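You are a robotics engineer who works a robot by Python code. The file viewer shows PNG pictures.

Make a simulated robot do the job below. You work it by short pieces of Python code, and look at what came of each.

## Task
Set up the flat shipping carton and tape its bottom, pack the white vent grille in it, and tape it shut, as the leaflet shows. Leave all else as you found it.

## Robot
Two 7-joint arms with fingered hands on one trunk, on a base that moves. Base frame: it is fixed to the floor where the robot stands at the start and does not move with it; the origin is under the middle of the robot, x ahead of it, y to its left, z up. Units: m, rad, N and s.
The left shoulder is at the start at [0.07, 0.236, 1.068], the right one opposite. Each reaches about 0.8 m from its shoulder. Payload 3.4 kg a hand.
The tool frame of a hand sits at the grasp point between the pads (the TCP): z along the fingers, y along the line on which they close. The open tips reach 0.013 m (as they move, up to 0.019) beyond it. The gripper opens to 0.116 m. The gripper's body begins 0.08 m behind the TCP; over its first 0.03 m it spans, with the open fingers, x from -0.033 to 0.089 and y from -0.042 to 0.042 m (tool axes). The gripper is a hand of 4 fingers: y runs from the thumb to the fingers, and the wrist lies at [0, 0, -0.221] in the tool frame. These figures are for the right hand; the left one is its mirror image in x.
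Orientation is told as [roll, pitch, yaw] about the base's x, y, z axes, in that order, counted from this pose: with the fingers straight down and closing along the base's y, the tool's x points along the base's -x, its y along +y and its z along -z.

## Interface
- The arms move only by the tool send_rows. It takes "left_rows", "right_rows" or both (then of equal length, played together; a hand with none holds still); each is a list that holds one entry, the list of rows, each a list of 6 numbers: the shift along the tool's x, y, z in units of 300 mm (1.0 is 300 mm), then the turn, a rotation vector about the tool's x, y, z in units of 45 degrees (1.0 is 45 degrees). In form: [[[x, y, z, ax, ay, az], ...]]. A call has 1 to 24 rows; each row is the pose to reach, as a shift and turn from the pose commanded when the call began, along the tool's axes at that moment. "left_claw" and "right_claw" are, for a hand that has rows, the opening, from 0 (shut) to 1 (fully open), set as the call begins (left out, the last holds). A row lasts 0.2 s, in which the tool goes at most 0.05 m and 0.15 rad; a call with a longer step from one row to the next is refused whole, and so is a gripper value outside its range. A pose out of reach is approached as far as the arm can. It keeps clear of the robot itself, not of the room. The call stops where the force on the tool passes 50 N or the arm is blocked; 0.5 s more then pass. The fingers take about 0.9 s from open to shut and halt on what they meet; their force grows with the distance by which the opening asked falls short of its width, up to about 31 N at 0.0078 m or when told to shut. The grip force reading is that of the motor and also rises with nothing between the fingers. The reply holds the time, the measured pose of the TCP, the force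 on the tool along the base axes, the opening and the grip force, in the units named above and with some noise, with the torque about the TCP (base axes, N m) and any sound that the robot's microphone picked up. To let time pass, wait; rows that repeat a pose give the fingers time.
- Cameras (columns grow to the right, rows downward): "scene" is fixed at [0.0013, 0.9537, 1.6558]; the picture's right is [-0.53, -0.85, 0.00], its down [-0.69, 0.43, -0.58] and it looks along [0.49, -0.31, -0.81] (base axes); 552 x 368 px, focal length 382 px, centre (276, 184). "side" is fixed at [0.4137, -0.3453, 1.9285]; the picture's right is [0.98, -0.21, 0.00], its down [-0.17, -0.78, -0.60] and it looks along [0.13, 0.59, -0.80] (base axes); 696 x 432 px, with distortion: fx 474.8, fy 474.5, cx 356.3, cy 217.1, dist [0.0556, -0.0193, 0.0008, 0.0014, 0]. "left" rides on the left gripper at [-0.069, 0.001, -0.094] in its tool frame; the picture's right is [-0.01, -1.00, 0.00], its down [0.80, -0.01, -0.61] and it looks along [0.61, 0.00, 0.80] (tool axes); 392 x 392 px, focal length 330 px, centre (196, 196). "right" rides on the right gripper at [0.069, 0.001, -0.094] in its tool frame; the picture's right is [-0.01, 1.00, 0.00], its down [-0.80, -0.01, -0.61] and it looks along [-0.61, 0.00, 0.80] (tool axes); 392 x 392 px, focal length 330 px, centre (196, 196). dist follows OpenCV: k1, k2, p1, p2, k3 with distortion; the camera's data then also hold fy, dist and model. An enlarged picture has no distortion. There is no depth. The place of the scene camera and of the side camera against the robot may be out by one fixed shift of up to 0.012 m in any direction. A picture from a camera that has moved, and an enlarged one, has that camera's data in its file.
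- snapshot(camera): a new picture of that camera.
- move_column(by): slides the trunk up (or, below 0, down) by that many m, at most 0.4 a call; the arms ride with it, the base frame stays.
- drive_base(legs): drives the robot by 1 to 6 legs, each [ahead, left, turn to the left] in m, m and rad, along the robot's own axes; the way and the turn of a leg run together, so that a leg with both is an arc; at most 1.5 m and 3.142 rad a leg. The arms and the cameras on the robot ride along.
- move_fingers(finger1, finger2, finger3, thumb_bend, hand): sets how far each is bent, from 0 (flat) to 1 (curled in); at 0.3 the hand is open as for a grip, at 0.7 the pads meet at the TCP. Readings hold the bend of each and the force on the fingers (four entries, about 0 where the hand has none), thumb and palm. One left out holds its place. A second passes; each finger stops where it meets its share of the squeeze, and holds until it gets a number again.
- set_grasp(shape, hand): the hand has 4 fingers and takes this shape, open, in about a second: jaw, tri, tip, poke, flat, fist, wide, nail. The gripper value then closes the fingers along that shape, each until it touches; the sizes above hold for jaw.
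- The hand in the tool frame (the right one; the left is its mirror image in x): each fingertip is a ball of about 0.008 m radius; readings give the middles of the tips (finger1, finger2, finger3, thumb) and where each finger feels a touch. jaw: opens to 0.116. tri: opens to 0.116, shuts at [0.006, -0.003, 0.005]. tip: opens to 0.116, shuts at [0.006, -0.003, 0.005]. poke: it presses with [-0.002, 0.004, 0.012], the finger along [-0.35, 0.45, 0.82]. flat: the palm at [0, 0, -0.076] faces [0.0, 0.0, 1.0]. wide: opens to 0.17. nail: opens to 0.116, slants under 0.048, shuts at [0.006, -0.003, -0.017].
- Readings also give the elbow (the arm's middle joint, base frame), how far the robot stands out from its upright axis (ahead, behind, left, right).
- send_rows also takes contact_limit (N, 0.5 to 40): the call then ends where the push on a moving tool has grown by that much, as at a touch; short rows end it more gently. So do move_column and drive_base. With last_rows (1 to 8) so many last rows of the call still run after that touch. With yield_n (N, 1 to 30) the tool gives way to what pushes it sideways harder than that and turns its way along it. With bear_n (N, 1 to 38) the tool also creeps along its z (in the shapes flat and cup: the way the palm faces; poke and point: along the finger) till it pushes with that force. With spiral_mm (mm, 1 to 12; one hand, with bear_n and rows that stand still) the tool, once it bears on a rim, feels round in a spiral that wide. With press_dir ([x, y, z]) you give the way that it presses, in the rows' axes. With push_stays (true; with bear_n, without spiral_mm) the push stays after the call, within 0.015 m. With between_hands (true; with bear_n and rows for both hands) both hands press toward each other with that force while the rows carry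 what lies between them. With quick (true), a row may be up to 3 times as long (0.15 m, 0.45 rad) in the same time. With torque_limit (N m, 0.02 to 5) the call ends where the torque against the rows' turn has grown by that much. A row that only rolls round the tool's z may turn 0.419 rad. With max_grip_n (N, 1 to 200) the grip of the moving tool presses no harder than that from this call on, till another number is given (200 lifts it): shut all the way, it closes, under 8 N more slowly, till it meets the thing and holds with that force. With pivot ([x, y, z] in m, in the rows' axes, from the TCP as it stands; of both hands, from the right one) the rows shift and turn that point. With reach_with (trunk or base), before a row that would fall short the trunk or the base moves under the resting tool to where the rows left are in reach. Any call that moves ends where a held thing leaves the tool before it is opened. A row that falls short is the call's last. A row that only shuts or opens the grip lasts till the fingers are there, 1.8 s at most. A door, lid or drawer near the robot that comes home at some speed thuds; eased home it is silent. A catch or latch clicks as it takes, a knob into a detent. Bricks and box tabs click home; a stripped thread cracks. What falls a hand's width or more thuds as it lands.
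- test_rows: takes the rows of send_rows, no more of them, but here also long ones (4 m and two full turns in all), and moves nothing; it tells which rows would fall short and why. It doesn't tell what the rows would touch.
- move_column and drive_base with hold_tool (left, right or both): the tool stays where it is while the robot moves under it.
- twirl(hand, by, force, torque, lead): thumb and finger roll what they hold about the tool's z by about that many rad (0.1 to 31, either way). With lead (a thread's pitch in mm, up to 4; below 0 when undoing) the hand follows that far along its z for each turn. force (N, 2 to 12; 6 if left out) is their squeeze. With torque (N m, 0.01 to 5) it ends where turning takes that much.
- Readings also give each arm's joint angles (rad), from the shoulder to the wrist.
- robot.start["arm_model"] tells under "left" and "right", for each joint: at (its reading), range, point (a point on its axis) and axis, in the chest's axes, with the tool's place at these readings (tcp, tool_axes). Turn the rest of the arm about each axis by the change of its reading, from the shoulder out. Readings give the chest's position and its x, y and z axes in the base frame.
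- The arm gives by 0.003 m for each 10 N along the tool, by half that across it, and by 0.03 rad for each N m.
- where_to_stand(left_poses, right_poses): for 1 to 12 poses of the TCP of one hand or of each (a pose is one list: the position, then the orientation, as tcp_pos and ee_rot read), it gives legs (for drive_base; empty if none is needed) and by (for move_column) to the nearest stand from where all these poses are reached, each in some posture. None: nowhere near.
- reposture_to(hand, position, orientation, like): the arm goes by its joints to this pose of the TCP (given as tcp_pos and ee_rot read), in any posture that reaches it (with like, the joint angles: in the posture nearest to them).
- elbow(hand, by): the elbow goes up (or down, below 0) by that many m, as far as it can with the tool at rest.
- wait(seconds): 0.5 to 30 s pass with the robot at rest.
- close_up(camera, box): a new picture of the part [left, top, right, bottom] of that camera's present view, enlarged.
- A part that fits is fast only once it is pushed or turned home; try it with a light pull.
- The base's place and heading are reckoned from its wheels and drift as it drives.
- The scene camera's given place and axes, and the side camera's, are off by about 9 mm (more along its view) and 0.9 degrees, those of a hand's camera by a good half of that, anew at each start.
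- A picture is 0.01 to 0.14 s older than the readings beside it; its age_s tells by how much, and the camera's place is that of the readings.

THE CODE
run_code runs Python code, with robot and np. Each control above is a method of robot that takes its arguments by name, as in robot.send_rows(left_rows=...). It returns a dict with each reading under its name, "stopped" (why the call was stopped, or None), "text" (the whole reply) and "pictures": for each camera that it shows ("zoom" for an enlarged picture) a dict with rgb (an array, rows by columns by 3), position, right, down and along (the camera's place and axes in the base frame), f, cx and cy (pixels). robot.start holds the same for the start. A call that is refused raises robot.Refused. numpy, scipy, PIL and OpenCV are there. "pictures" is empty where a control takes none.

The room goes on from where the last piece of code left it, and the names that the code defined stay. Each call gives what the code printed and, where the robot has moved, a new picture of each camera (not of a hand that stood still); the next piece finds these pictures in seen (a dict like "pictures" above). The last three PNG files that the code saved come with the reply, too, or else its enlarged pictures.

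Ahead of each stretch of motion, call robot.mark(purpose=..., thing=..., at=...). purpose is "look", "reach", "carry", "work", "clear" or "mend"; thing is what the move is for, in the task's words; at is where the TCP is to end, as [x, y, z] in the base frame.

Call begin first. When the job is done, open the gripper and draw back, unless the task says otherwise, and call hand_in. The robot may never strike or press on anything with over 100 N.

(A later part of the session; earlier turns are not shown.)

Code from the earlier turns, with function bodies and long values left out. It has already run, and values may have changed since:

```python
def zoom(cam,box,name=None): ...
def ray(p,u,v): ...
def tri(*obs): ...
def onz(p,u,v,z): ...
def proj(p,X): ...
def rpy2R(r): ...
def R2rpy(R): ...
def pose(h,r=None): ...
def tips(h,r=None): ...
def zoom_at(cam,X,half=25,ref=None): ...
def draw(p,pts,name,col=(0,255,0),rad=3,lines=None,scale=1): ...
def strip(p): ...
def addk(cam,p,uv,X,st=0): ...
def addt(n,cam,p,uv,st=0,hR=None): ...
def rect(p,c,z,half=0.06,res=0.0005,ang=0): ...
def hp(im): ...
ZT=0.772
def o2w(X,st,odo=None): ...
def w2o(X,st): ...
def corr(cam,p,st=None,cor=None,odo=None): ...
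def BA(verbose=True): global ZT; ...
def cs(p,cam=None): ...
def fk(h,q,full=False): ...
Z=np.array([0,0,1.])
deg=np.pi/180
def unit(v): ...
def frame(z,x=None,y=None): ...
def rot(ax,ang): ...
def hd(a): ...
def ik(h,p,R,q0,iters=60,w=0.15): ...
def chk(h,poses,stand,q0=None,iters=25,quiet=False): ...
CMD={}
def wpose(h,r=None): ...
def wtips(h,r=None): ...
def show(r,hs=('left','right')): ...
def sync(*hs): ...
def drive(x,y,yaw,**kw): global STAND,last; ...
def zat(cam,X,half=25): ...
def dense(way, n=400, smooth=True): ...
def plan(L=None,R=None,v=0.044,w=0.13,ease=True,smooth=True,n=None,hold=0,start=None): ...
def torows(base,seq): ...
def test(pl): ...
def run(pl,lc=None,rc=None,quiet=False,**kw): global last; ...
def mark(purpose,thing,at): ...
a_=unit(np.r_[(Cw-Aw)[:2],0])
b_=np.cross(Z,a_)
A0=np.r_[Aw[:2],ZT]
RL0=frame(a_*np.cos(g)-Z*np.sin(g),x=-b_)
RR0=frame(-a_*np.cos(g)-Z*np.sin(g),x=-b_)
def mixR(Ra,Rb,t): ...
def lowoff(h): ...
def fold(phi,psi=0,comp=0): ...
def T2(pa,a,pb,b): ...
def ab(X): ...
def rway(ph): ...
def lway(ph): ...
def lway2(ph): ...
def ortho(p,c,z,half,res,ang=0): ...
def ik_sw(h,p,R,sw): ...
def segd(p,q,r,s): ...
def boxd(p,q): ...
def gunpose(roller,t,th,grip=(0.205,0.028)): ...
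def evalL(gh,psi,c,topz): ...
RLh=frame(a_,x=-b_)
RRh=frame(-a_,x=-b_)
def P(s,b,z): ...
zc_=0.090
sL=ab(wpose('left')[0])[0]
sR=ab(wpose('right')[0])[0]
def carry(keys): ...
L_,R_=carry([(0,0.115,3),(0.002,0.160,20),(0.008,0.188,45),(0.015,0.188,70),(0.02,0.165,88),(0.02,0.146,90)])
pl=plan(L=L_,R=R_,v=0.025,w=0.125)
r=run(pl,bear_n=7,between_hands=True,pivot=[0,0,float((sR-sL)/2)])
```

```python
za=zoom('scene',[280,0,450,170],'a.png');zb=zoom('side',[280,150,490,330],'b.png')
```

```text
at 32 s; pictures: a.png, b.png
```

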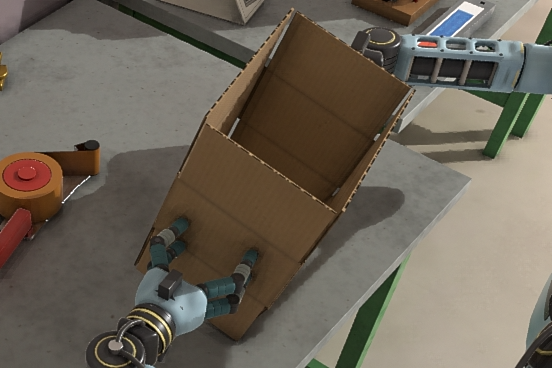

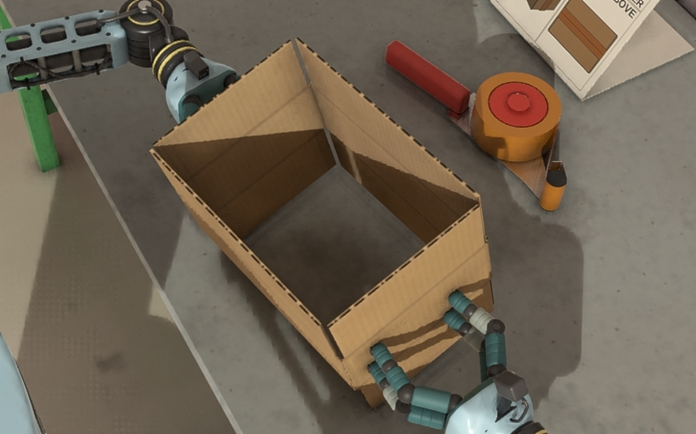

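```python
for n,a,b in [('top far left',(206,122),(294,39)),('top near left',(338,211),(152,150)),('top far right',(293,10),(479,199)),('top near right',(413,88),(328,327))]:
    X,e=T2(za,a,zb,b);print(n,ab(X),e)
def ons(p,u,v,s):
    o,d=ray(cs(p),u,v);return ab(o+d*(s-(o-A0)@a_)/(d@a_))
for n,uv in [('L bottom near',(236,339)),('L bottom far',(136,264)),('L crease up far',(180,173)),('L crease up near',(303,262)),('L crease low near',(266,307)),('L top far',(206,122)),('L top near',(338,211))]:
    print(n,ons(za,*uv,-0.007))
for n,uv in [('R bottom near',(371,406)),('R crease low near',(361,389)),('R crease up near',(345,360)),('R crease up far',(485,238)),('R low far',(490,277)),('R bottom far',(492,306))]:
    print(n,ons(zb,*uv,0.261))
zoom('side',[365,265,465,330],'a.png');zoom('scene',[300,105,390,165],'b.png')
```

```text
top far left [-0.0007  0.0646  0.3116] 0.0012
top near left [ 0.0011 -0.1068  0.2647] 0.0016
top far right [0.2559 0.0826 0.3129] 0.0003
top near right [ 0.2595 -0.0894  0.2652] 0.0009
L bottom near [-0.007  -0.0285  0.0021]
L bottom far [-0.007   0.1361  0.0534]
L crease up far [-0.007   0.085   0.2348]
L crease up near [-0.007  -0.0867  0.1836]
L crease low near [-0.007  -0.0577  0.0864]
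L top far [-0.007   0.0606  0.316 ]
L top near [-0.007  -0.1071  0.2722]
R bottom near [ 0.261  -0.0229  0.0274]
R crease low near [ 0.261  -0.0407  0.089 ]
R crease up near [ 0.261  -0.0662  0.1807]
R crease up far [0.261  0.0989 0.2416]
R low far [0.261  0.1234 0.1476]
R bottom far [0.261  0.1411 0.071 ]
at 32 s; pictures: a.png, b.png
```

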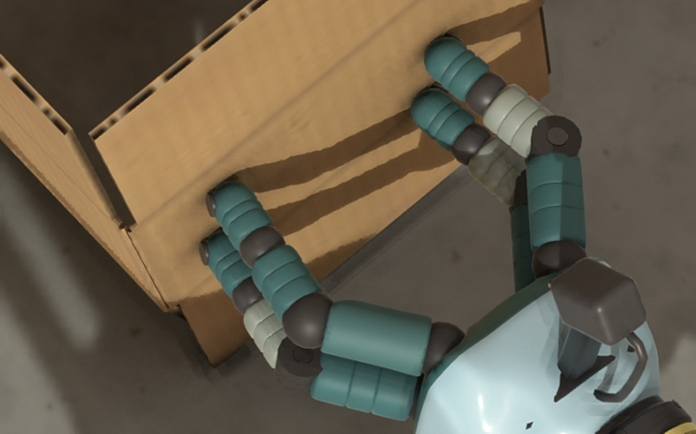

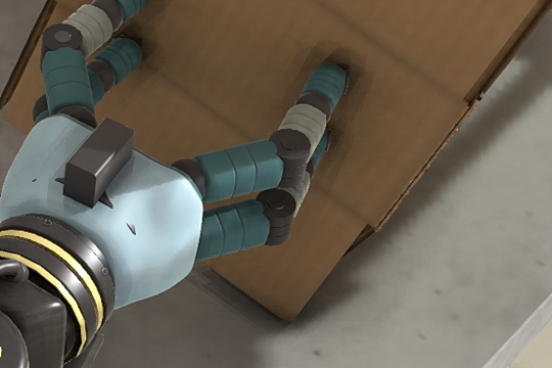

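```python
lp=wpose('left');rp=wpose('right')
def rel(keys):
    return [(lp[0]+b*b_+z*Z,rot(a_,-t*deg)@lp[1]) for b,z,t in keys],[(rp[0]+b*b_+z*Z,rot(a_,-t*deg)@rp[1]) for b,z,t in keys]
L_,R_=rel([(0,0.012,4),(0,0.008,13),(0,-0.010,15.5)])
mark('mend','shipping carton',R_[-1][0])
pl=plan(L=L_,R=R_,v=0.01,w=0.07,hold=2)
r=run(pl)
print([l for l in r['text'].split('\n') if 'touch' in l])
za=zoom('scene',[280,0,450,170],'a.png');zb=zoom('side',[280,150,490,330],'b.png')
```

```text
t 34.3 stopped: None
  l p [0.5452 0.423  0.898 ] F [-3.0, 5.5, -2.2] T [0.01, 0.04, -0.07] gap 0.0812 ff [2.0, 1.6, 1.1, 0.0, 1.2, 0.0] q [ 0.6   0.92 -0.74  1.47 -0.5   1.25  0.2 ]
  r p [0.6612 0.1565 0.8982] F [1.9, -5.7, 1.6] T [0.08, 0.03, 0.01] gap 0.0794 ff [2.7, 0.0, 0.6, 0.0, 2.7, 0.1] q [ 0.5   0.88 -0.59  1.51  2.56 -1.25  0.25]
['left_touch: [[-0.0219, 0.0537, 0.0118], [0.0142, 0.0528, 0.0122], [0.0139, -0.0538, 0.0124], [-0.0219, -0.0553, 0.012]]', 'right_touch: [[0.0206, 0.0538, 0.0125], -, [-0.0135, -0.0527, 0.0121], [0.0224, -0.0526, 0.0123]]']
at 34 s; pictures: scene, right, left, side, a.png, b.png
```

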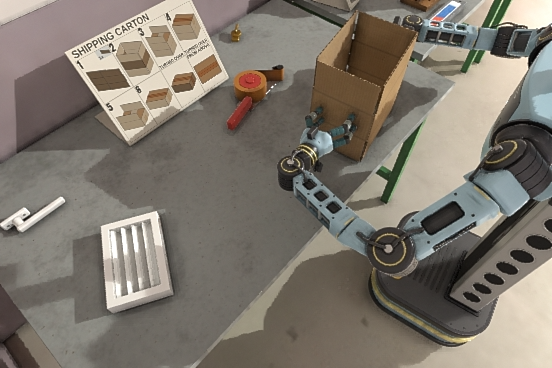

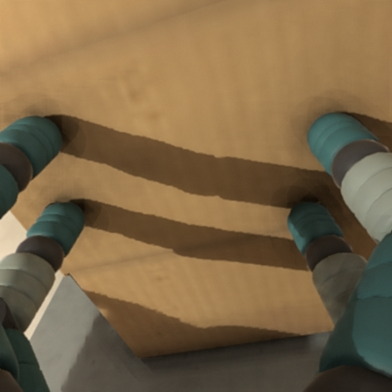

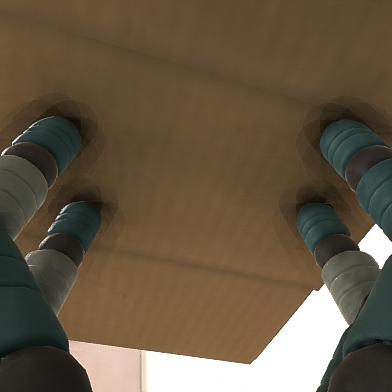

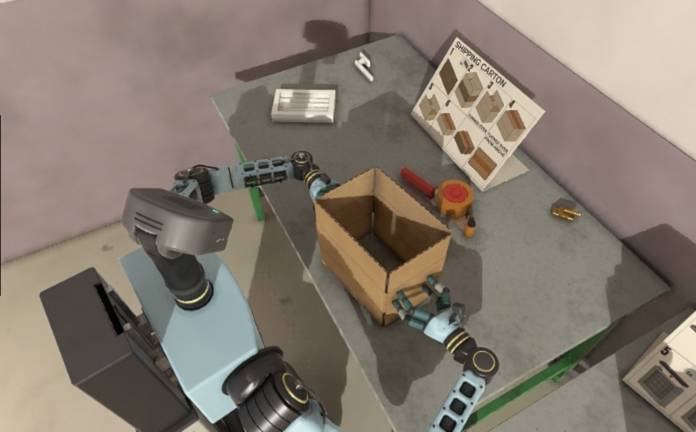

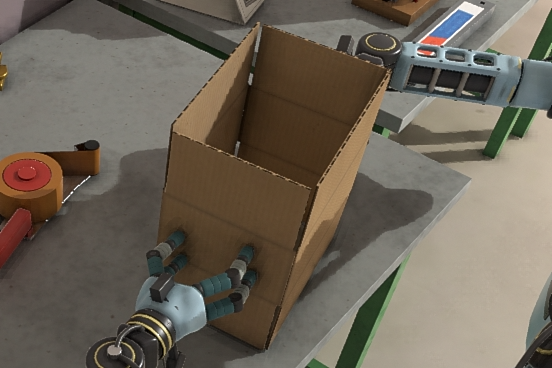

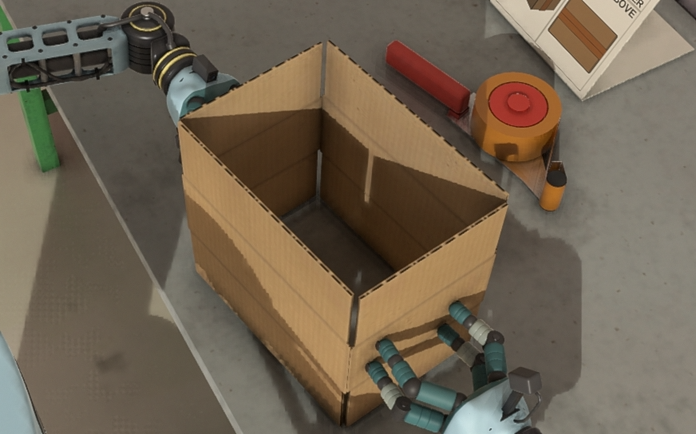

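```python
for n,a,b in [('top far left',(173,127),(326,42)),('top near left',(313,189),(180,122)),('top far right',(260,24),(507,198)),('top near right',(389,69),(356,295))]:
    X,e=T2(za,a,zb,b);print(n,ab(X),e)
print(ons(za,266,350,-0.007),ons(zb,346,426,0.261))
```

```text
top far left [0.002  0.1049 0.2855] 0.0
top near left [-0.0004 -0.0729  0.281 ] 0.0004
top far right [0.2561 0.1231 0.2811] 0.0004
top near right [ 0.2552 -0.0552  0.2808] 0.0003
[-0.007  -0.0729  0.0091] [ 0.261  -0.0561  0.0204]
at 34 s; pictures: none, as the robot has not moved
```

```python
lp=wpose('left');rp=wpose('right')
mark('carry','shipping carton',rp[0]-0.009*b_-0.006*Z)
pl=plan(L=[(lp[0]+0.009*b_-0.003*Z,lp[1]),(lp[0]+0.009*b_-0.007*Z,lp[1])],R=[(rp[0]-0.009*b_-0.003*Z,rp[1]),(rp[0]-0.009*b_-0.007*Z,rp[1])],v=0.005,ease=False)
r=run(pl)
gam=55*deg
RLf=frame(a_*np.cos(gam)-Z*np.sin(gam),x=Z);RRf=frame(-a_*np.cos(gam)-Z*np.sin(gam),x=Z)
lp=wpose('left');rp=wpose('right');bc=0.025
L_=[(lp[0]-0.018*a_,lp[1]),(P(-0.055,bc,0.19),mixR(lp[1],RLf,0.5)),(P(-0.045,bc,0.255),RLf)]
R_=[(rp[0]+0.018*a_,rp[1]),(P(0.31,bc,0.19),mixR(rp[1],RRf,0.5)),(P(0.300,bc,0.255),RRf)]
pl=plan(L=L_,R=R_,v=0.03)
test(pl)
mark('reach','short flaps of the carton bottom',R_[-1][0])
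r=run(pl)
za=zoom('scene',[280,0,450,170],'a.png');zb=zoom('side',[280,150,490,330],'b.png')
```

```text
t 35.5 stopped: None
  l p [0.5548 0.429  0.8925] F [-4.4, 11.2, 4.0] T [0.13, 0.04, -0.22] gap 0.0834 ff [6.9, 0.9, 0.0, 0.0, 5.0, 0.0] q [ 0.64  0.88 -0.75  1.4  -0.51  1.28  0.19]
  r p [0.6545 0.1533 0.8932] F [4.6, -9.6, 4.1] T [0.13, -0.04, -0.21] gap 0.0813 ff [6.9, 0.9, 0.6, 0.0, 3.0, 0.0] q [ 0.44  0.86 -0.52  1.53  2.51 -1.26  0.26]
rows 10 | every row is in reach
left fingertips at the last pose, as now bent (base frame): [[0.488, 0.438, 1.002], [0.503, 0.411, 1.024], [0.592, 0.451, 1.023], [0.579, 0.479, 1.001]]
right fingertips at the last pose, as now bent (base frame): [[0.711, 0.174, 1.023], [0.725, 0.146, 1.001], [0.635, 0.106, 1.001], [0.623, 0.134, 1.023]]
t 38.5 stopped: None
  l p [0.5399 0.4471 1.0177] F [-1.0, 1.2, 0.5] T [-0.01, 0.02, 0.0] gap 0.0799 ff [0.0, 0.0, 0.1, 0.1, 0.0, 0.0] q [ 1.39  0.9  -0.92  1.62 -1.2   1.66  0.81]
  r p [0.6718 0.1358 1.0166] F [-0.3, -0.6, -0.1] T [-0.01, -0.01, -0.03] gap 0.0818 ff [0.0, 0.0, 0.0, 0.0, 0.0, 0.1] q [ 1.29  0.85 -0.76  1.64  1.87 -1.74  0.84]
at 39 s; pictures: scene, right, left, side, a.png, b.png
```

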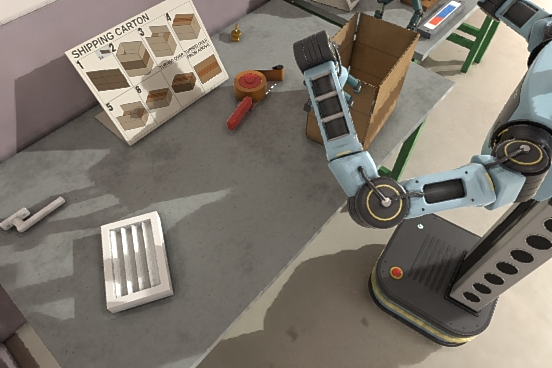

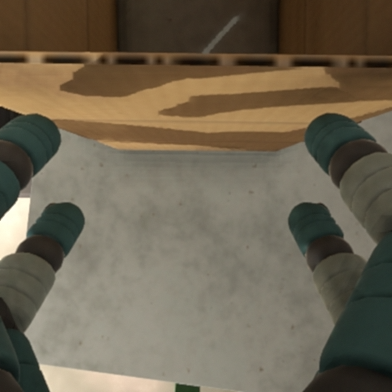

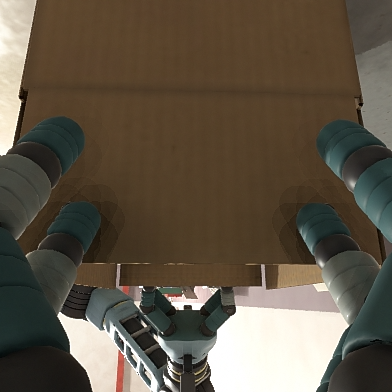

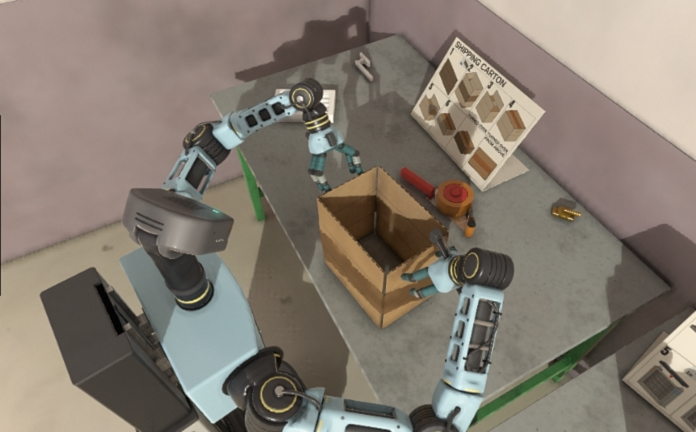

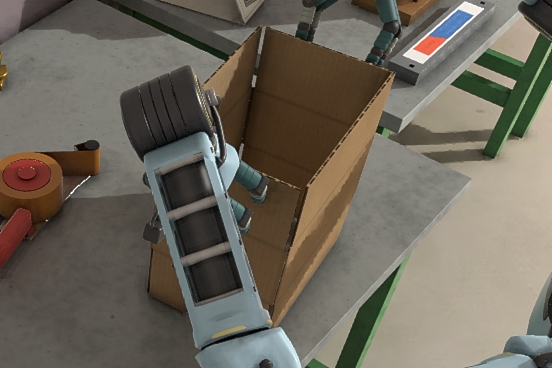

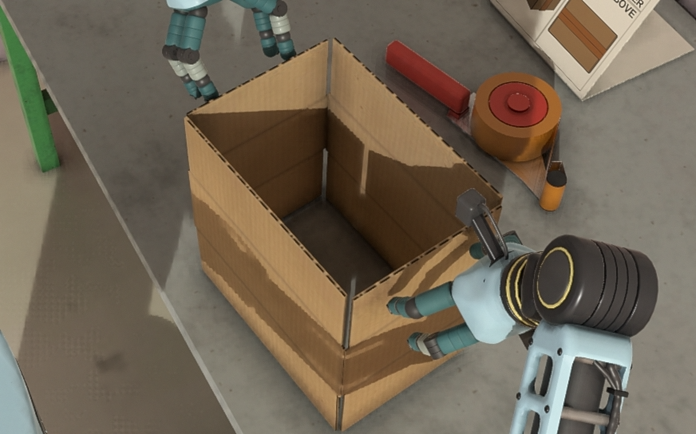

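```python
Q={}
for n,a,b in [('nl',(308,189),(186,117)),('fr',(263,26),(502,200)),('nr',(392,71),(349,299))]:
    X,e=T2(za,a,zb,b);print(n,ab(X),e);Q[n]=X
zt=np.mean([Q[k][2] for k in Q]);Q['fl']=onz(cs(zb),331,39,zt);print(ab(Q['fl']))
print('bottom nr',ab(onz(cs(zb),340,430,ZT)),'bottom nl',ab(onz(cs(zb),201,268,ZT)),'bottom fl',ab(onz(cs(za),148,293,ZT)))
for h in('left','right'): print(ab(wtips(h)))
pl_=corr('left',seen['left'])
def ons2(p,u,v,s):
    o,d=ray(p,u,v);return ab(o+d*(s-(o-A0)@a_)/(d@a_))
print(ons2(pl_,24,90,-0.006),ons2(pl_,358,96,-0.006),ons2(pl_,196,264,-0.006))
```

```text
nl [-0.0022 -0.0664  0.2807] 0.0014
fr [0.2548 0.118  0.2806] 0.0004
nr [ 0.2542 -0.0609  0.2798] 0.001
[-0.0021  0.1147  0.2804]
bottom nr [ 0.2541 -0.0578  0.    ] bottom nl [-0.0036 -0.0656  0.    ] bottom fl [-0.0003  0.117   0.    ]
[[-0.0553 -0.0212  0.2407]
 [-0.0236 -0.0215  0.2626]
 [-0.025   0.0761  0.2628]
 [-0.056   0.076   0.2422]]
[[ 0.2765  0.071   0.2612]
 [ 0.3078  0.0719  0.2399]
 [ 0.3081 -0.0252  0.2394]
 [ 0.2781 -0.0257  0.2606]]
[-0.006  -0.0631  0.1894] [-0.006   0.1105  0.1902] [-0.006   0.026   0.2773]
at 39 s; pictures: none, as the robot has not moved
```

```python
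def short_tcp(beta,gam,hz,rho=0.056):
    # inward offset and height of the TCP for a flap at angle beta (0 = upright); outer crease at (0,hz)
    b=beta*deg;d=np.array([np.sin(b),np.cos(b)]);n=np.array([-np.cos(b),np.sin(b)])
    up=0.038*np.array([np.sin(gam),np.cos(gam)])
    Lo=rho*d+n*(0.008+max(0,-(up@n)))
    if up@n<0: Lo=Lo-d*max(0,rho+up@d-0.075)
    return Lo+up/2-0.005*np.array([np.cos(gam),-np.sin(gam)])+[0,hz]
bs=[0,15,30,45,60,75,90,105,121]
sl,sr=-0.007,0.259;bl,br=0.0245,0.0275
L_=[(P(sl+short_tcp(b,gam,0.188)[0],bl,short_tcp(b,gam,0.188)[1]),RLf) for b in bs]
R_=[(P(sr-short_tcp(b,gam,0.188)[0],br,short_tcp(b,gam,0.188)[1]),RRf) for b in bs]
print(np.array([short_tcp(b,gam,0.188) for b in bs]))
pl=plan(L=L_,R=R_,v=0.016,hold=2)
test(pl)
mark('work','short flaps of the carton bottom',R_[-1][0])
r=run(pl)
print([l for l in r['text'].split('\n') if 'touch' in l])
zb=zoom('side',[280,150,490,330],'b.png')
```

```text
[[-0.0264  0.2562]
 [-0.0067  0.2557]
 [ 0.0121  0.2501]
 [ 0.0289  0.2399]
 [ 0.0572  0.2379]
 [ 0.0647  0.2252]
 [ 0.0687  0.211 ]
 [ 0.0689  0.1962]
 [ 0.0648  0.181 ]]
rows 14 | every row is in reach
left fingertips at the last pose, as now bent (base frame): [[0.533, 0.345, 0.928], [0.545, 0.316, 0.95], [0.634, 0.357, 0.95], [0.622, 0.385, 0.929]]
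right fingertips at the last pose, as now bent (base frame): [[0.671, 0.271, 0.948], [0.684, 0.243, 0.926], [0.596, 0.203, 0.926], [0.583, 0.231, 0.947]]
t 41.5 stopped: None
  l p [0.581  0.3512 0.9436] F [0.7, -0.6, 2.6] T [-0.01, 0.13, -0.03] gap 0.0816 ff [3.0, 0.0, 0.0, 0.0, 0.7, 0.0] q [ 1.29  0.73 -1.04  1.72 -1.37  1.43  0.95]
  r p [0.6319 0.2329 0.9435] F [-0.8, 0.2, 5.1] T [-0.07, 0.03, -0.05] gap 0.0816 ff [0.1, 0.9, 2.8, 0.0, 0.0, 0.0] q [ 1.19  0.67 -0.91  1.72  1.68 -1.52  0.96]
['left_touch: [[-0.0228, 0.0531, 0.0132], -, -, [-0.0245, -0.0531, 0.012]]', 'right_touch: [-, [-0.0234, 0.0529, 0.012], [-0.0232, -0.0548, 0.012], -]']
at 42 s; pictures: scene, right, left, side, b.png
```

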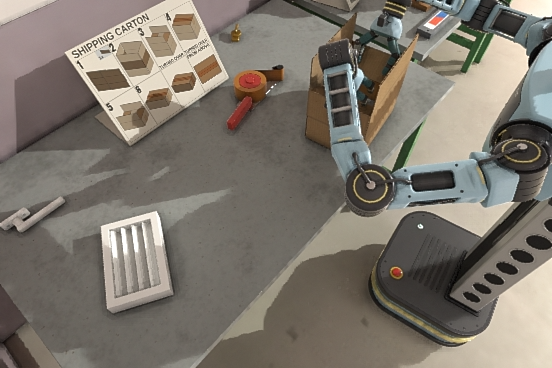

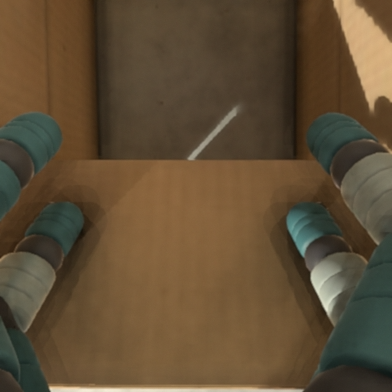

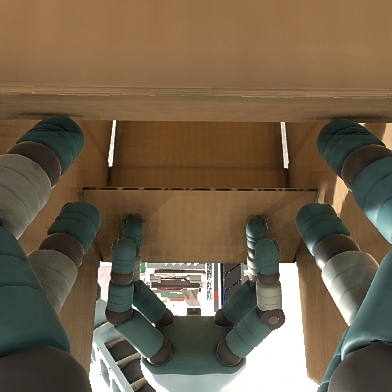

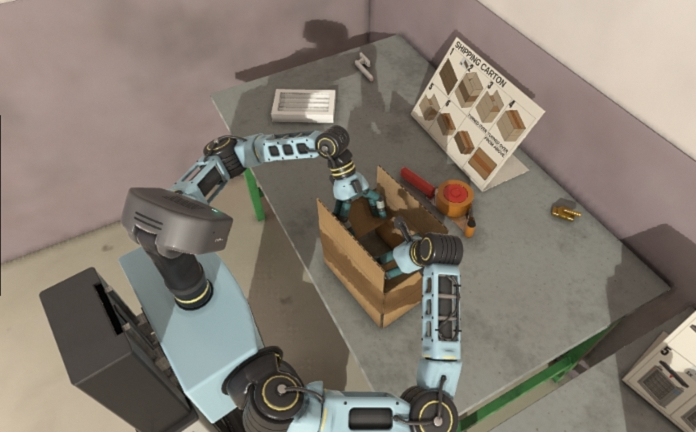

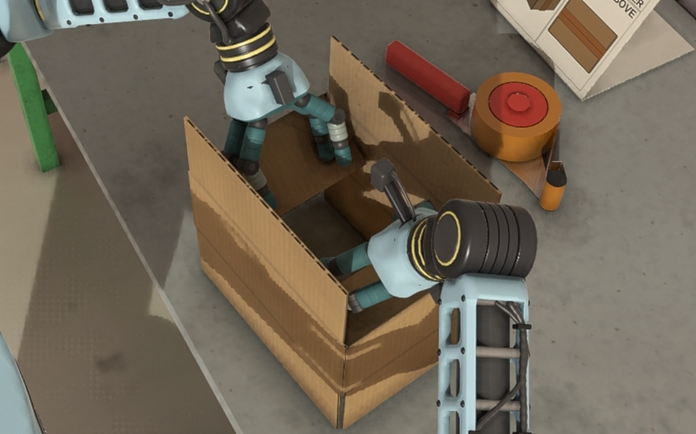

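```python
g38=38*deg
L_=[(P(0.045,0.025,0.235),RLf),(P(0.045,0.03,0.30),mixR(RLf,RL0,0.12)),(P(0.085,0.095,0.33),mixR(RLf,RL0,0.6)),(P(0.135,0.155,0.31),RL0),(P(0.150,0.158,0.264),RL0)]
R_=[(P(0.207,0.027,0.235),RRf),(P(0.207,0.022,0.30),mixR(RRf,RR0,0.12)),(P(0.170,-0.043,0.33),mixR(RRf,RR0,0.6)),(P(0.118,-0.103,0.31),RR0),(P(0.102,-0.106,0.264),RR0)]
pl=plan(L=L_,R=R_,v=0.036)
t=test(pl)
if t['text'].startswith('every'):
    mark('reach','long flaps of the carton bottom',R_[-1][0])
    r=run(pl,lc=0.05,rc=0.05)
    za=zoom('scene',[280,0,450,170],'a.png');zb=zoom('side',[280,150,490,330],'b.png')
```

```text
rows 17 | every row is in reach
left fingertips at the last pose, as now bent (base frame): [[0.748, 0.356, 0.984], [0.713, 0.34, 0.984], [0.738, 0.286, 1.062], [0.772, 0.301, 1.062]]
right fingertips at the last pose, as now bent (base frame): [[0.443, 0.289, 1.059], [0.478, 0.303, 1.058], [0.503, 0.248, 0.982], [0.468, 0.233, 0.983]]
t 45.5 stopped: None
  l p [0.7406 0.323  1.0275] F [-0.3, 0.1, -0.4] T [-0.02, 0.03, 0.0] gap 0.0047 ff [0.1, 0.0, 0.1, 0.0, 0.1, 0.1] q [ 1.52  0.12 -0.89  0.66 -1.35  1.48 -1.03]
  r p [0.4734 0.2643 1.0234] F [0.4, 0.4, -0.1] T [0.02, -0.02, 0.0] gap 0.0051 ff [0.1, 0.0, 0.1, 0.0, 0.0, 0.0] q [ 1.06  0.61 -0.72  2.22  1.65 -1.35 -0.12]
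at 45 s; pictures: scene, right, left, side, a.png, b.png
```

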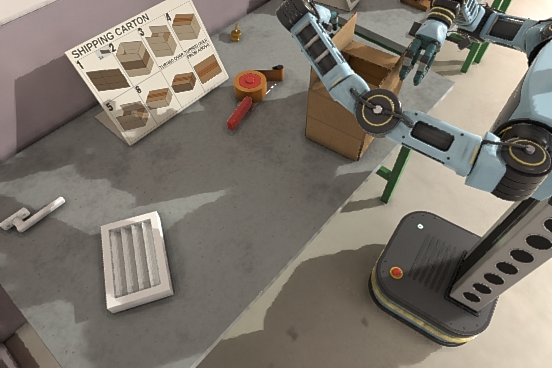

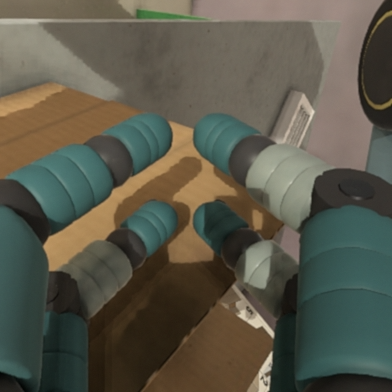

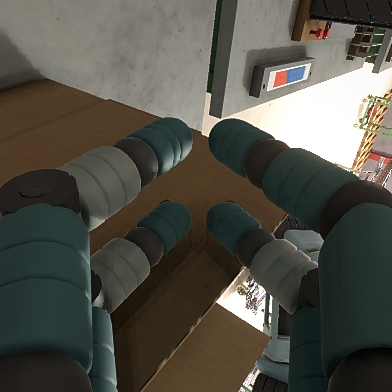

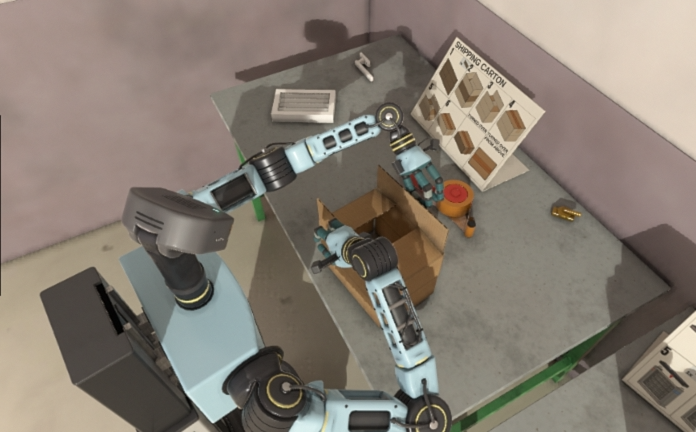

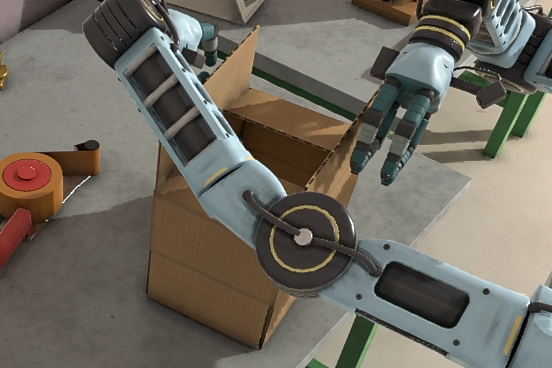

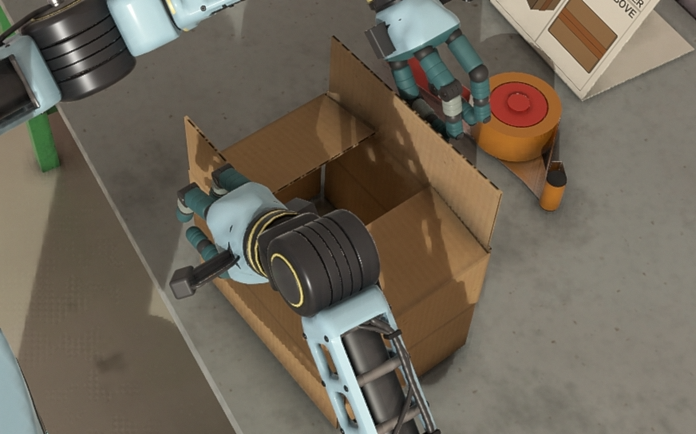

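```python
def long_tcp(beta,hz,rho=0.062):
    b=beta*deg;d=np.array([np.sin(b),np.cos(b)]);n=np.array([-np.cos(b),np.sin(b)])
    return rho*d+n*(0.011)+[-0.019,0.0115+hz]
bs=[0,15,30,45,60,75,89];bc=0.026;hw=0.092
L_=[(P(0.150,bc+hw-long_tcp(b,0.190)[0],long_tcp(b,0.190)[1]),RL0) for b in bs]
R_=[(P(0.102,bc-hw+long_tcp(b,0.190)[0],long_tcp(b,0.190)[1]),RR0) for b in bs]
print(ab([x[0] for x in L_]))
pl=plan(L=L_,R=R_,v=0.013,hold=2)
t=test(pl)
if t['text'].startswith('every'):
    mark('work','long flaps of the carton bottom',R_[-1][0])
    r=run(pl)
    print([l for l in r['text'].split('\n') if 'touch' in l])
    za=zoom('scene',[280,0,450,170],'a.png');zb=zoom('side',[280,150,490,330],'b.png')
```

```text
[[0.15   0.148  0.2635]
 [0.15   0.1316 0.2642]
 [0.15   0.1155 0.2607]
 [0.15   0.1009 0.2531]
 [0.15   0.0888 0.242 ]
 [0.15   0.08   0.2282]
 [0.15   0.0752 0.2136]]
rows 12 | every row is in reach
left fingertips at the last pose, as now bent (base frame): [[0.682, 0.301, 0.964], [0.648, 0.285, 0.964], [0.653, 0.273, 0.982], [0.687, 0.288, 0.982]]
right fingertips at the last pose, as now bent (base frame): [[0.529, 0.3, 0.978], [0.564, 0.316, 0.978], [0.569, 0.303, 0.961], [0.534, 0.288, 0.961]]
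t 47.0 stopped: stopped in row 6 (left hand): the force on the tool passed its limit at 59 N (the readings are from after the stop); the commanded pose is now the measured one
  l p [0.713  0.3131 1.0235] F [8.7, 1.3, 1.8] T [0.13, 0.02, -0.21] gap 0.0045 ff [0.0, 8.7, 0.0, 0.1, 0.0, 0.1] q [ 1.42  0.26 -0.89  1.01 -1.36  1.43 -0.89]
  r p [0.4946 0.2748 1.0229] F [-7.5, -1.9, 1.6] T [-0.14, 0.01, -0.21] gap 0.0056 ff [0.1, 0.0, 8.4, 0.0, 0.0, 0.1] q [ 1.08  0.57 -0.74  2.12  1.66 -1.37 -0.18]
['left_touch: [-, [0.0259, 0.0215, -0.0115], -, -]', 'right_touch: [-, -, [-0.0263, -0.022, -0.0109], -]']
at 47 s; hardest force stop 59 N; pictures: scene, right, left, side, a.png, b.png
```

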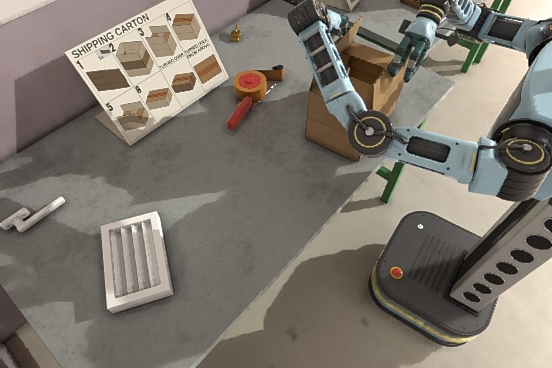

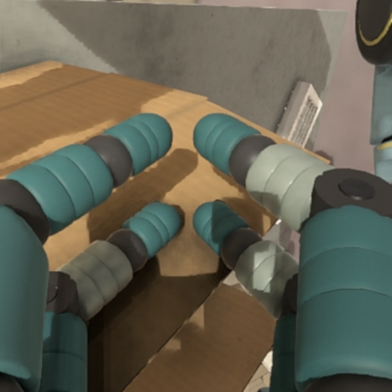

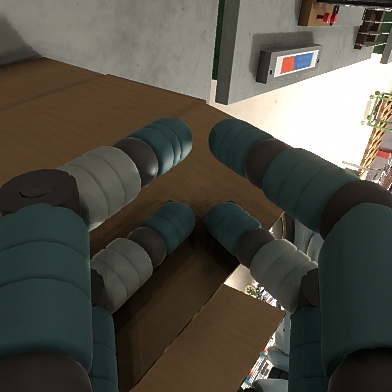

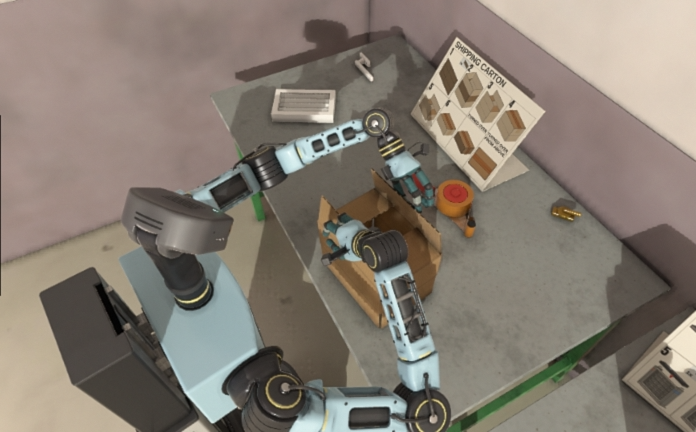

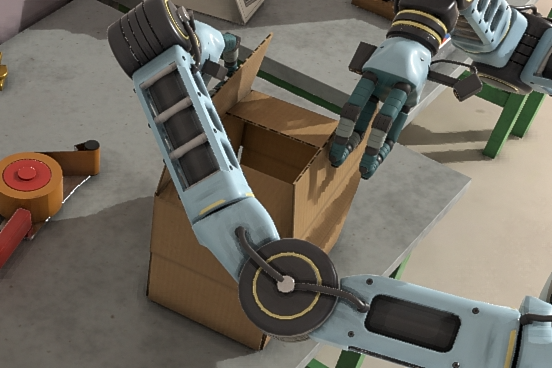

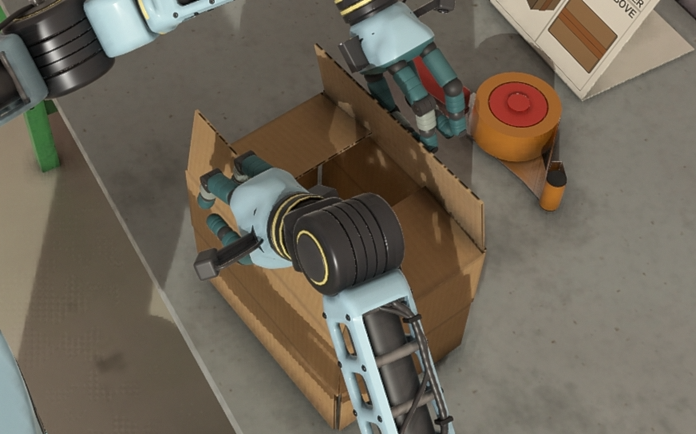

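```python
for h in('left','right'): print(ab(wpose(h)[0]))
z1_=zoom('scene',[335,35,405,85],'a.png');z2_=zoom('side',[350,180,420,230],'b.png')
z3_=zoom('left',[110,230,270,390],'c.png')
```

```text
[0.1492 0.1322 0.2617]
[ 0.0969 -0.0833  0.2611]
at 47 s; pictures: a.png, b.png, c.png
```

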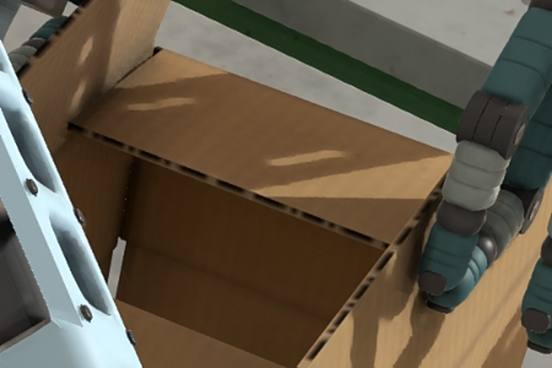

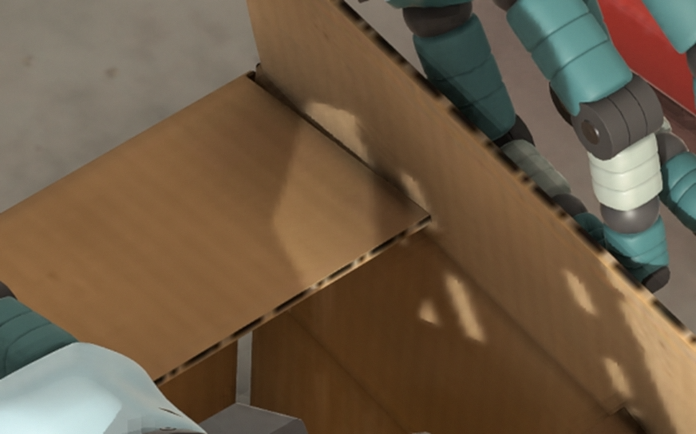

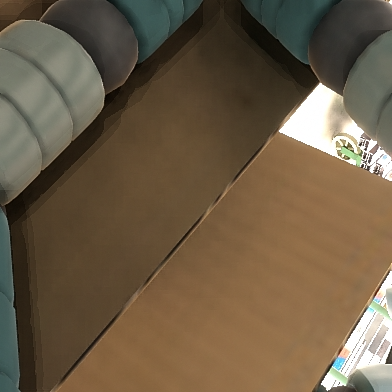

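```python
def onb(p,u,v,b):
    o,d=ray(p,u,v);return ab(o+d*(b-(o-A0)@b_)/(d@b_))
for n,p,uv,b in [('R far tip',z1_,(68,124),0.113),('R far hinge',z1_,(160,48),0.114),('R near tip',z1_,(390,243),-0.060),('L far tip',z2_,(430,215),0.111),('L far hinge',z2_,(250,73),0.110),('long crease',z2_,(440,245),0.113),('long crease',z2_,(610,410),0.114)]:
    print(n,onb(cs(p),*uv,b))
# overlay of the box as last measured
def boxlines(sc,bc,yaw=0,z0=0.0,z1=0.19,hl=0.133,hw=0.092):
    Rz=rot(Z,yaw*deg);c=P(sc,bc,0);cs_=[c+Rz@(i*hl*a_+j*hw*b_) for i,j in((-1,-1),(1,-1),(1,1),(-1,1),(-1,-1))]
    return [[x+z0*Z for x in cs_],[x+z1*Z for x in cs_]]+[[x+z0*Z,x+z1*Z] for x in cs_[:4]]
draw(cs(za),None,'a.png',lines=boxlines(0.126,0.026,1),scale=1.5);draw(cs(zb),None,'b.png',lines=boxlines(0.126,0.026,1),scale=1.3)
```

```text
R far tip [0.1662 0.113  0.2041]
R far hinge [0.2507 0.114  0.1894]
R near tip [ 0.0289 -0.06    0.3115]
L far tip [0.077  0.111  0.2079]
L far hinge [-0.0084  0.11    0.1922]
long crease [0.0804 0.113  0.1957]
long crease [0.1567 0.114  0.1968]
at 47 s; pictures: a.png, b.png
```

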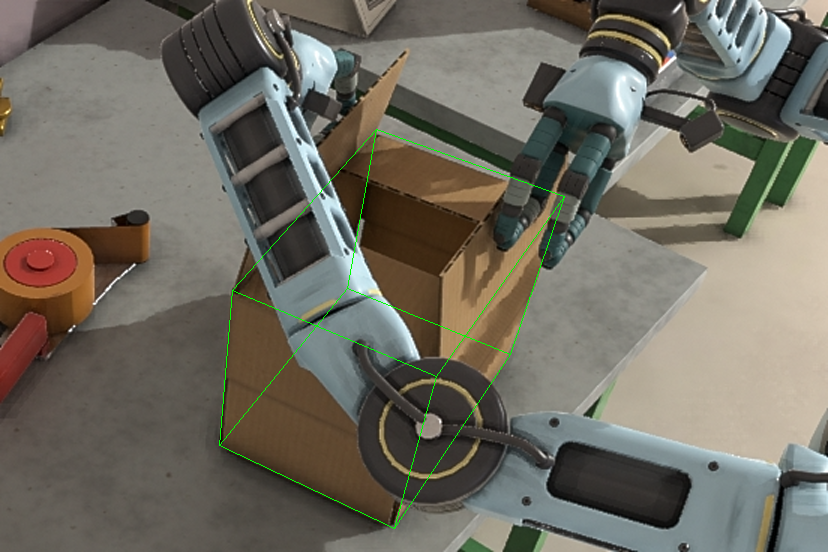

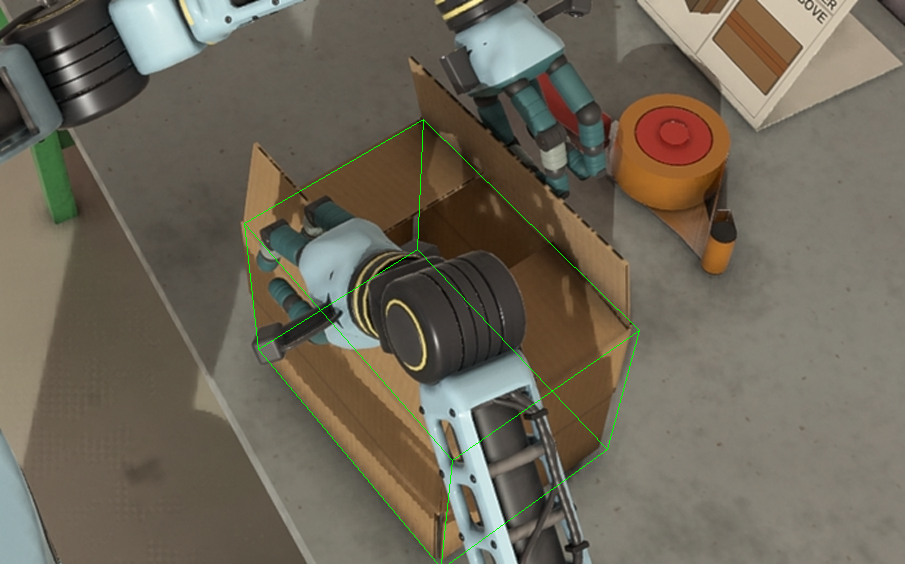

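```python
g=88*deg
RLv=frame(a_*np.cos(g)-Z*np.sin(g),x=-b_);RRv=frame(-a_*np.cos(g)-Z*np.sin(g),x=-b_)
def sh2(beta,hz=0.189,rho=0.068):
    b=beta*deg;d=np.array([np.sin(b),np.cos(b)]);n=np.array([-np.cos(b),np.sin(b)])
    return rho*d+0.0085*n+[0.011,0.005+hz]
sl,sr=-0.009,0.257;bl,br=0.025-0.016,0.027+0.016
L_=[(P(0.145,0.155,0.275),RL0),(P(0.12,0.14,0.32),mixR(RL0,RLv,0.3)),(P(0.06,0.04,0.325),mixR(RL0,RLv,0.85)),(P(0.058,bl,0.29),RLv),(P(sl+sh2(75)[0],bl,sh2(75)[1]),RLv)]
R_=[(P(0.10,-0.105,0.275),RR0),(P(0.128,-0.088,0.32),mixR(RR0,RRv,0.3)),(P(0.188,0.012,0.325),mixR(RR0,RRv,0.85)),(P(0.190,br,0.29),RRv),(P(sr-sh2(75)[0],br,sh2(75)[1]),RRv)]
pl=plan(L=L_,R=R_,v=0.035)
bs=[90,105,120,137]
L2=[(P(sl+sh2(b)[0],bl,sh2(b)[1]),RLv) for b in bs];R2=[(P(sr-sh2(b)[0],br,sh2(b)[1]),RRv) for b in bs]
t=test(plan(L=L_+L2,R=R_+R2,v=0.035))
if t['text'].startswith('every'):
    mark('mend','short flaps of the carton bottom',R2[-1][0])
    r=run(pl)
    za=zoom('scene',[280,0,450,170],'a.png');zb=zoom('side',[280,150,490,330],'b.png')
```

```text
rows 14 | every row is in reach
left fingertips at the last pose, as now bent (base frame): [[0.574, 0.368, 0.907], [0.541, 0.35, 0.908], [0.549, 0.332, 0.908], [0.583, 0.347, 0.908]]
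right fingertips at the last pose, as now bent (base frame): [[0.631, 0.244, 0.907], [0.666, 0.259, 0.907], [0.674, 0.24, 0.907], [0.64, 0.223, 0.906]]
t 50.0 stopped: None
  l p [0.565  0.3384 0.9801] F [-0.6, -0.2, 0.7] T [0.01, 0.02, 0.02] gap 0.0049 ff [0.0, 0.1, 0.0, 0.0, 0.4, 0.0] q [ 1.85  0.44 -1.51  1.57 -1.3   1.71 -0.42]
  r p [0.6467 0.2512 0.9801] F [0.6, 0.2, 0.8] T [0.0, 0.02, -0.01] gap 0.0054 ff [0.3, 0.1, 0.1, 0.0, 0.0, 0.1] q [ 1.83  0.36 -1.52  1.37  1.8  -1.72 -0.53]
at 50 s; pictures: scene, right, left, side, a.png, b.png
```

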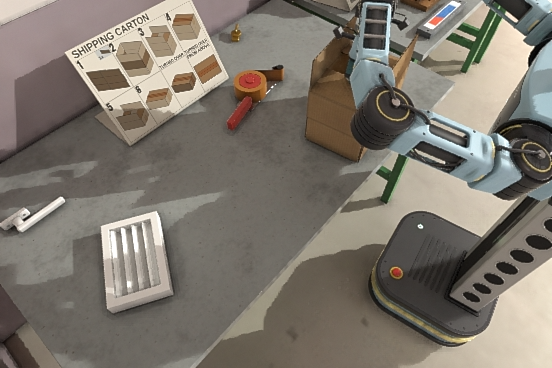

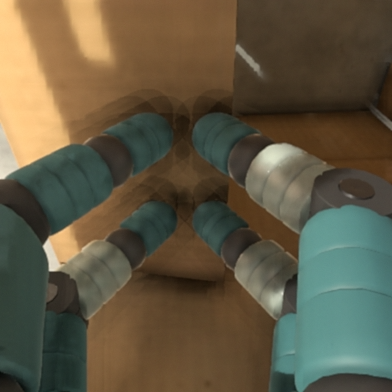

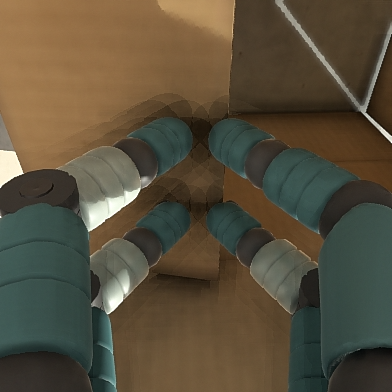

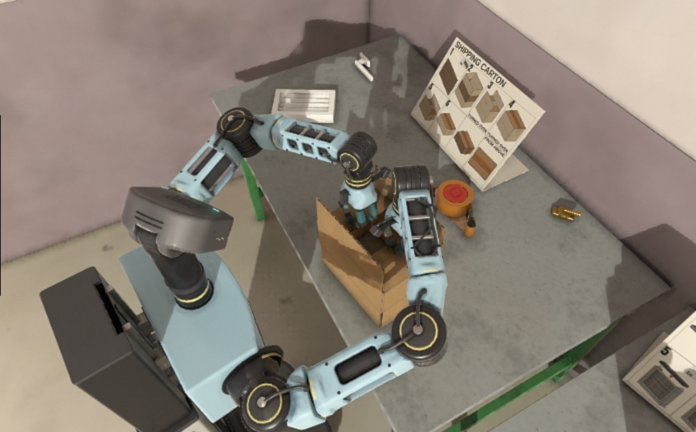

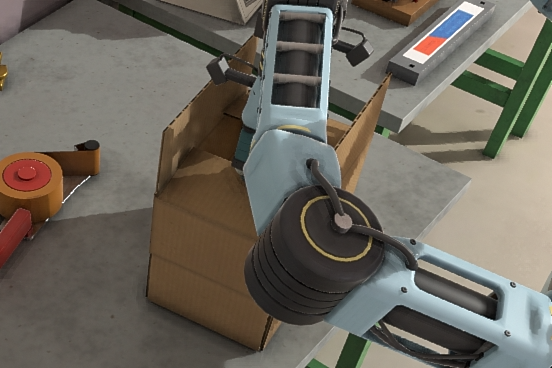

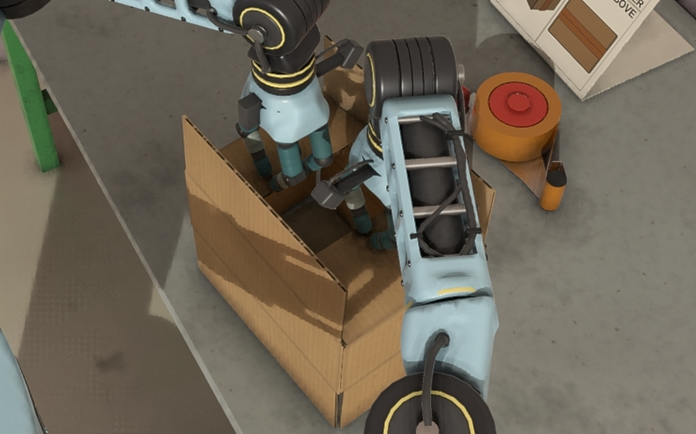

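```python
pl=plan(L=L2,R=R2,v=0.012)
r=run(pl,contact_limit=14)
print([l for l in r['text'].split('\n') if 'touch' in l])
for h in('left','right'): print(ab(wtips(h)))
```

```text
t 53.6 stopped: None
  l p [0.5595 0.3472 0.9141] F [0.9, -2.2, 3.4] T [0.01, 0.02, 0.01] gap 0.0054 ff [2.0, 2.2, 0.0, 0.0, 0.1, 0.0] q [ 1.74  0.51 -1.58  1.66 -1.4   1.6  -0.41]
  r p [0.6503 0.2403 0.914 ] F [-1.6, 3.0, 6.9] T [-0.09, -0.01, 0.0] gap 0.0045 ff [0.1, 0.0, 3.1, 0.1, 3.9, 0.0] q [ 1.74  0.42 -1.59  1.47  1.73 -1.6  -0.52]
['left_touch: [[-0.0192, 0.0159, 0.0098], [0.0186, 0.0152, 0.0108], -, -]', 'right_touch: [-, -, [-0.0188, -0.0152, 0.0082], [0.0183, -0.0149, 0.0099]]']
[[ 0.0466  0.0232  0.1482]
 [ 0.0462 -0.0138  0.1479]
 [ 0.0684 -0.0142  0.1481]
 [ 0.0686  0.0226  0.1483]]
[[0.1792 0.0263 0.1472]
 [0.1799 0.0651 0.1481]
 [0.2006 0.0654 0.1481]
 [0.1999 0.0273 0.1484]]
at 54 s; pictures: scene, right, left, side
```

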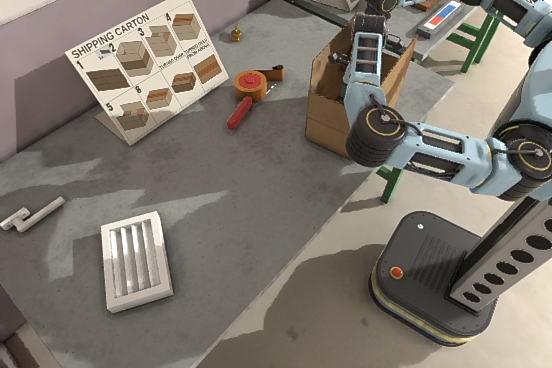

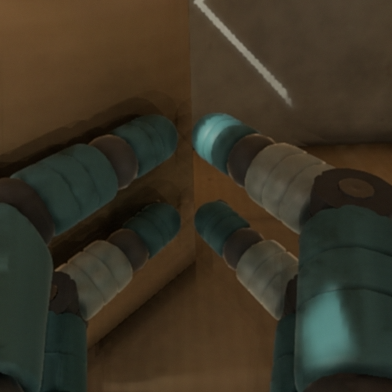

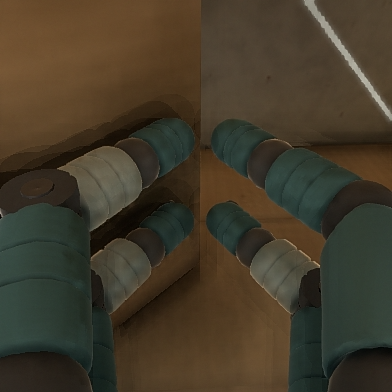

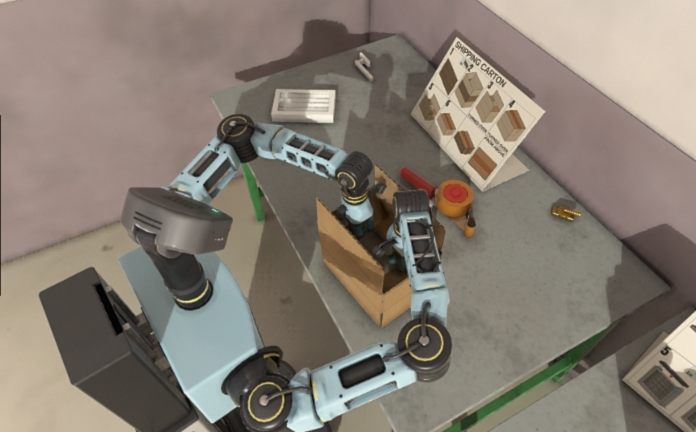

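```python
L_=[(P(sl+sh2(b)[0],bl,sh2(b)[1]),RLv) for b in(120,100)]+[(P(0.066,bl,0.275),RLv)]
R_=[(P(sr-sh2(b)[0],br,sh2(b)[1]),RRv) for b in(120,100)]+[(P(0.183,br,0.275),RRv)]
mark('clear','short flaps of the carton bottom',R_[-1][0])
r=run(plan(L=L_,R=R_,v=0.03))
za=zoom('scene',[280,0,450,170],'a.png');zb=zoom('side',[310,175,450,290],'b.png')
```

```text
t 55.3 stopped: None
  l p [0.5659 0.3391 1.0374] F [0.7, 0.6, -0.4] T [0.01, 0.0, -0.01] gap 0.0055 ff [0.1, 0.0, 0.0, 0.0, 0.0, 0.0] q [ 1.94  0.4  -1.46  1.45 -1.23  1.82 -0.45]
  r p [0.647  0.2479 1.0369] F [-0.3, 0.3, 0.3] T [0.0, 0.03, 0.0] gap 0.0046 ff [0.0, 0.0, 0.0, 0.1, 0.1, 0.0] q [ 1.92  0.31 -1.48  1.25  1.85 -1.82 -0.57]
at 55 s; pictures: scene, right, left, side, a.png, b.png
```

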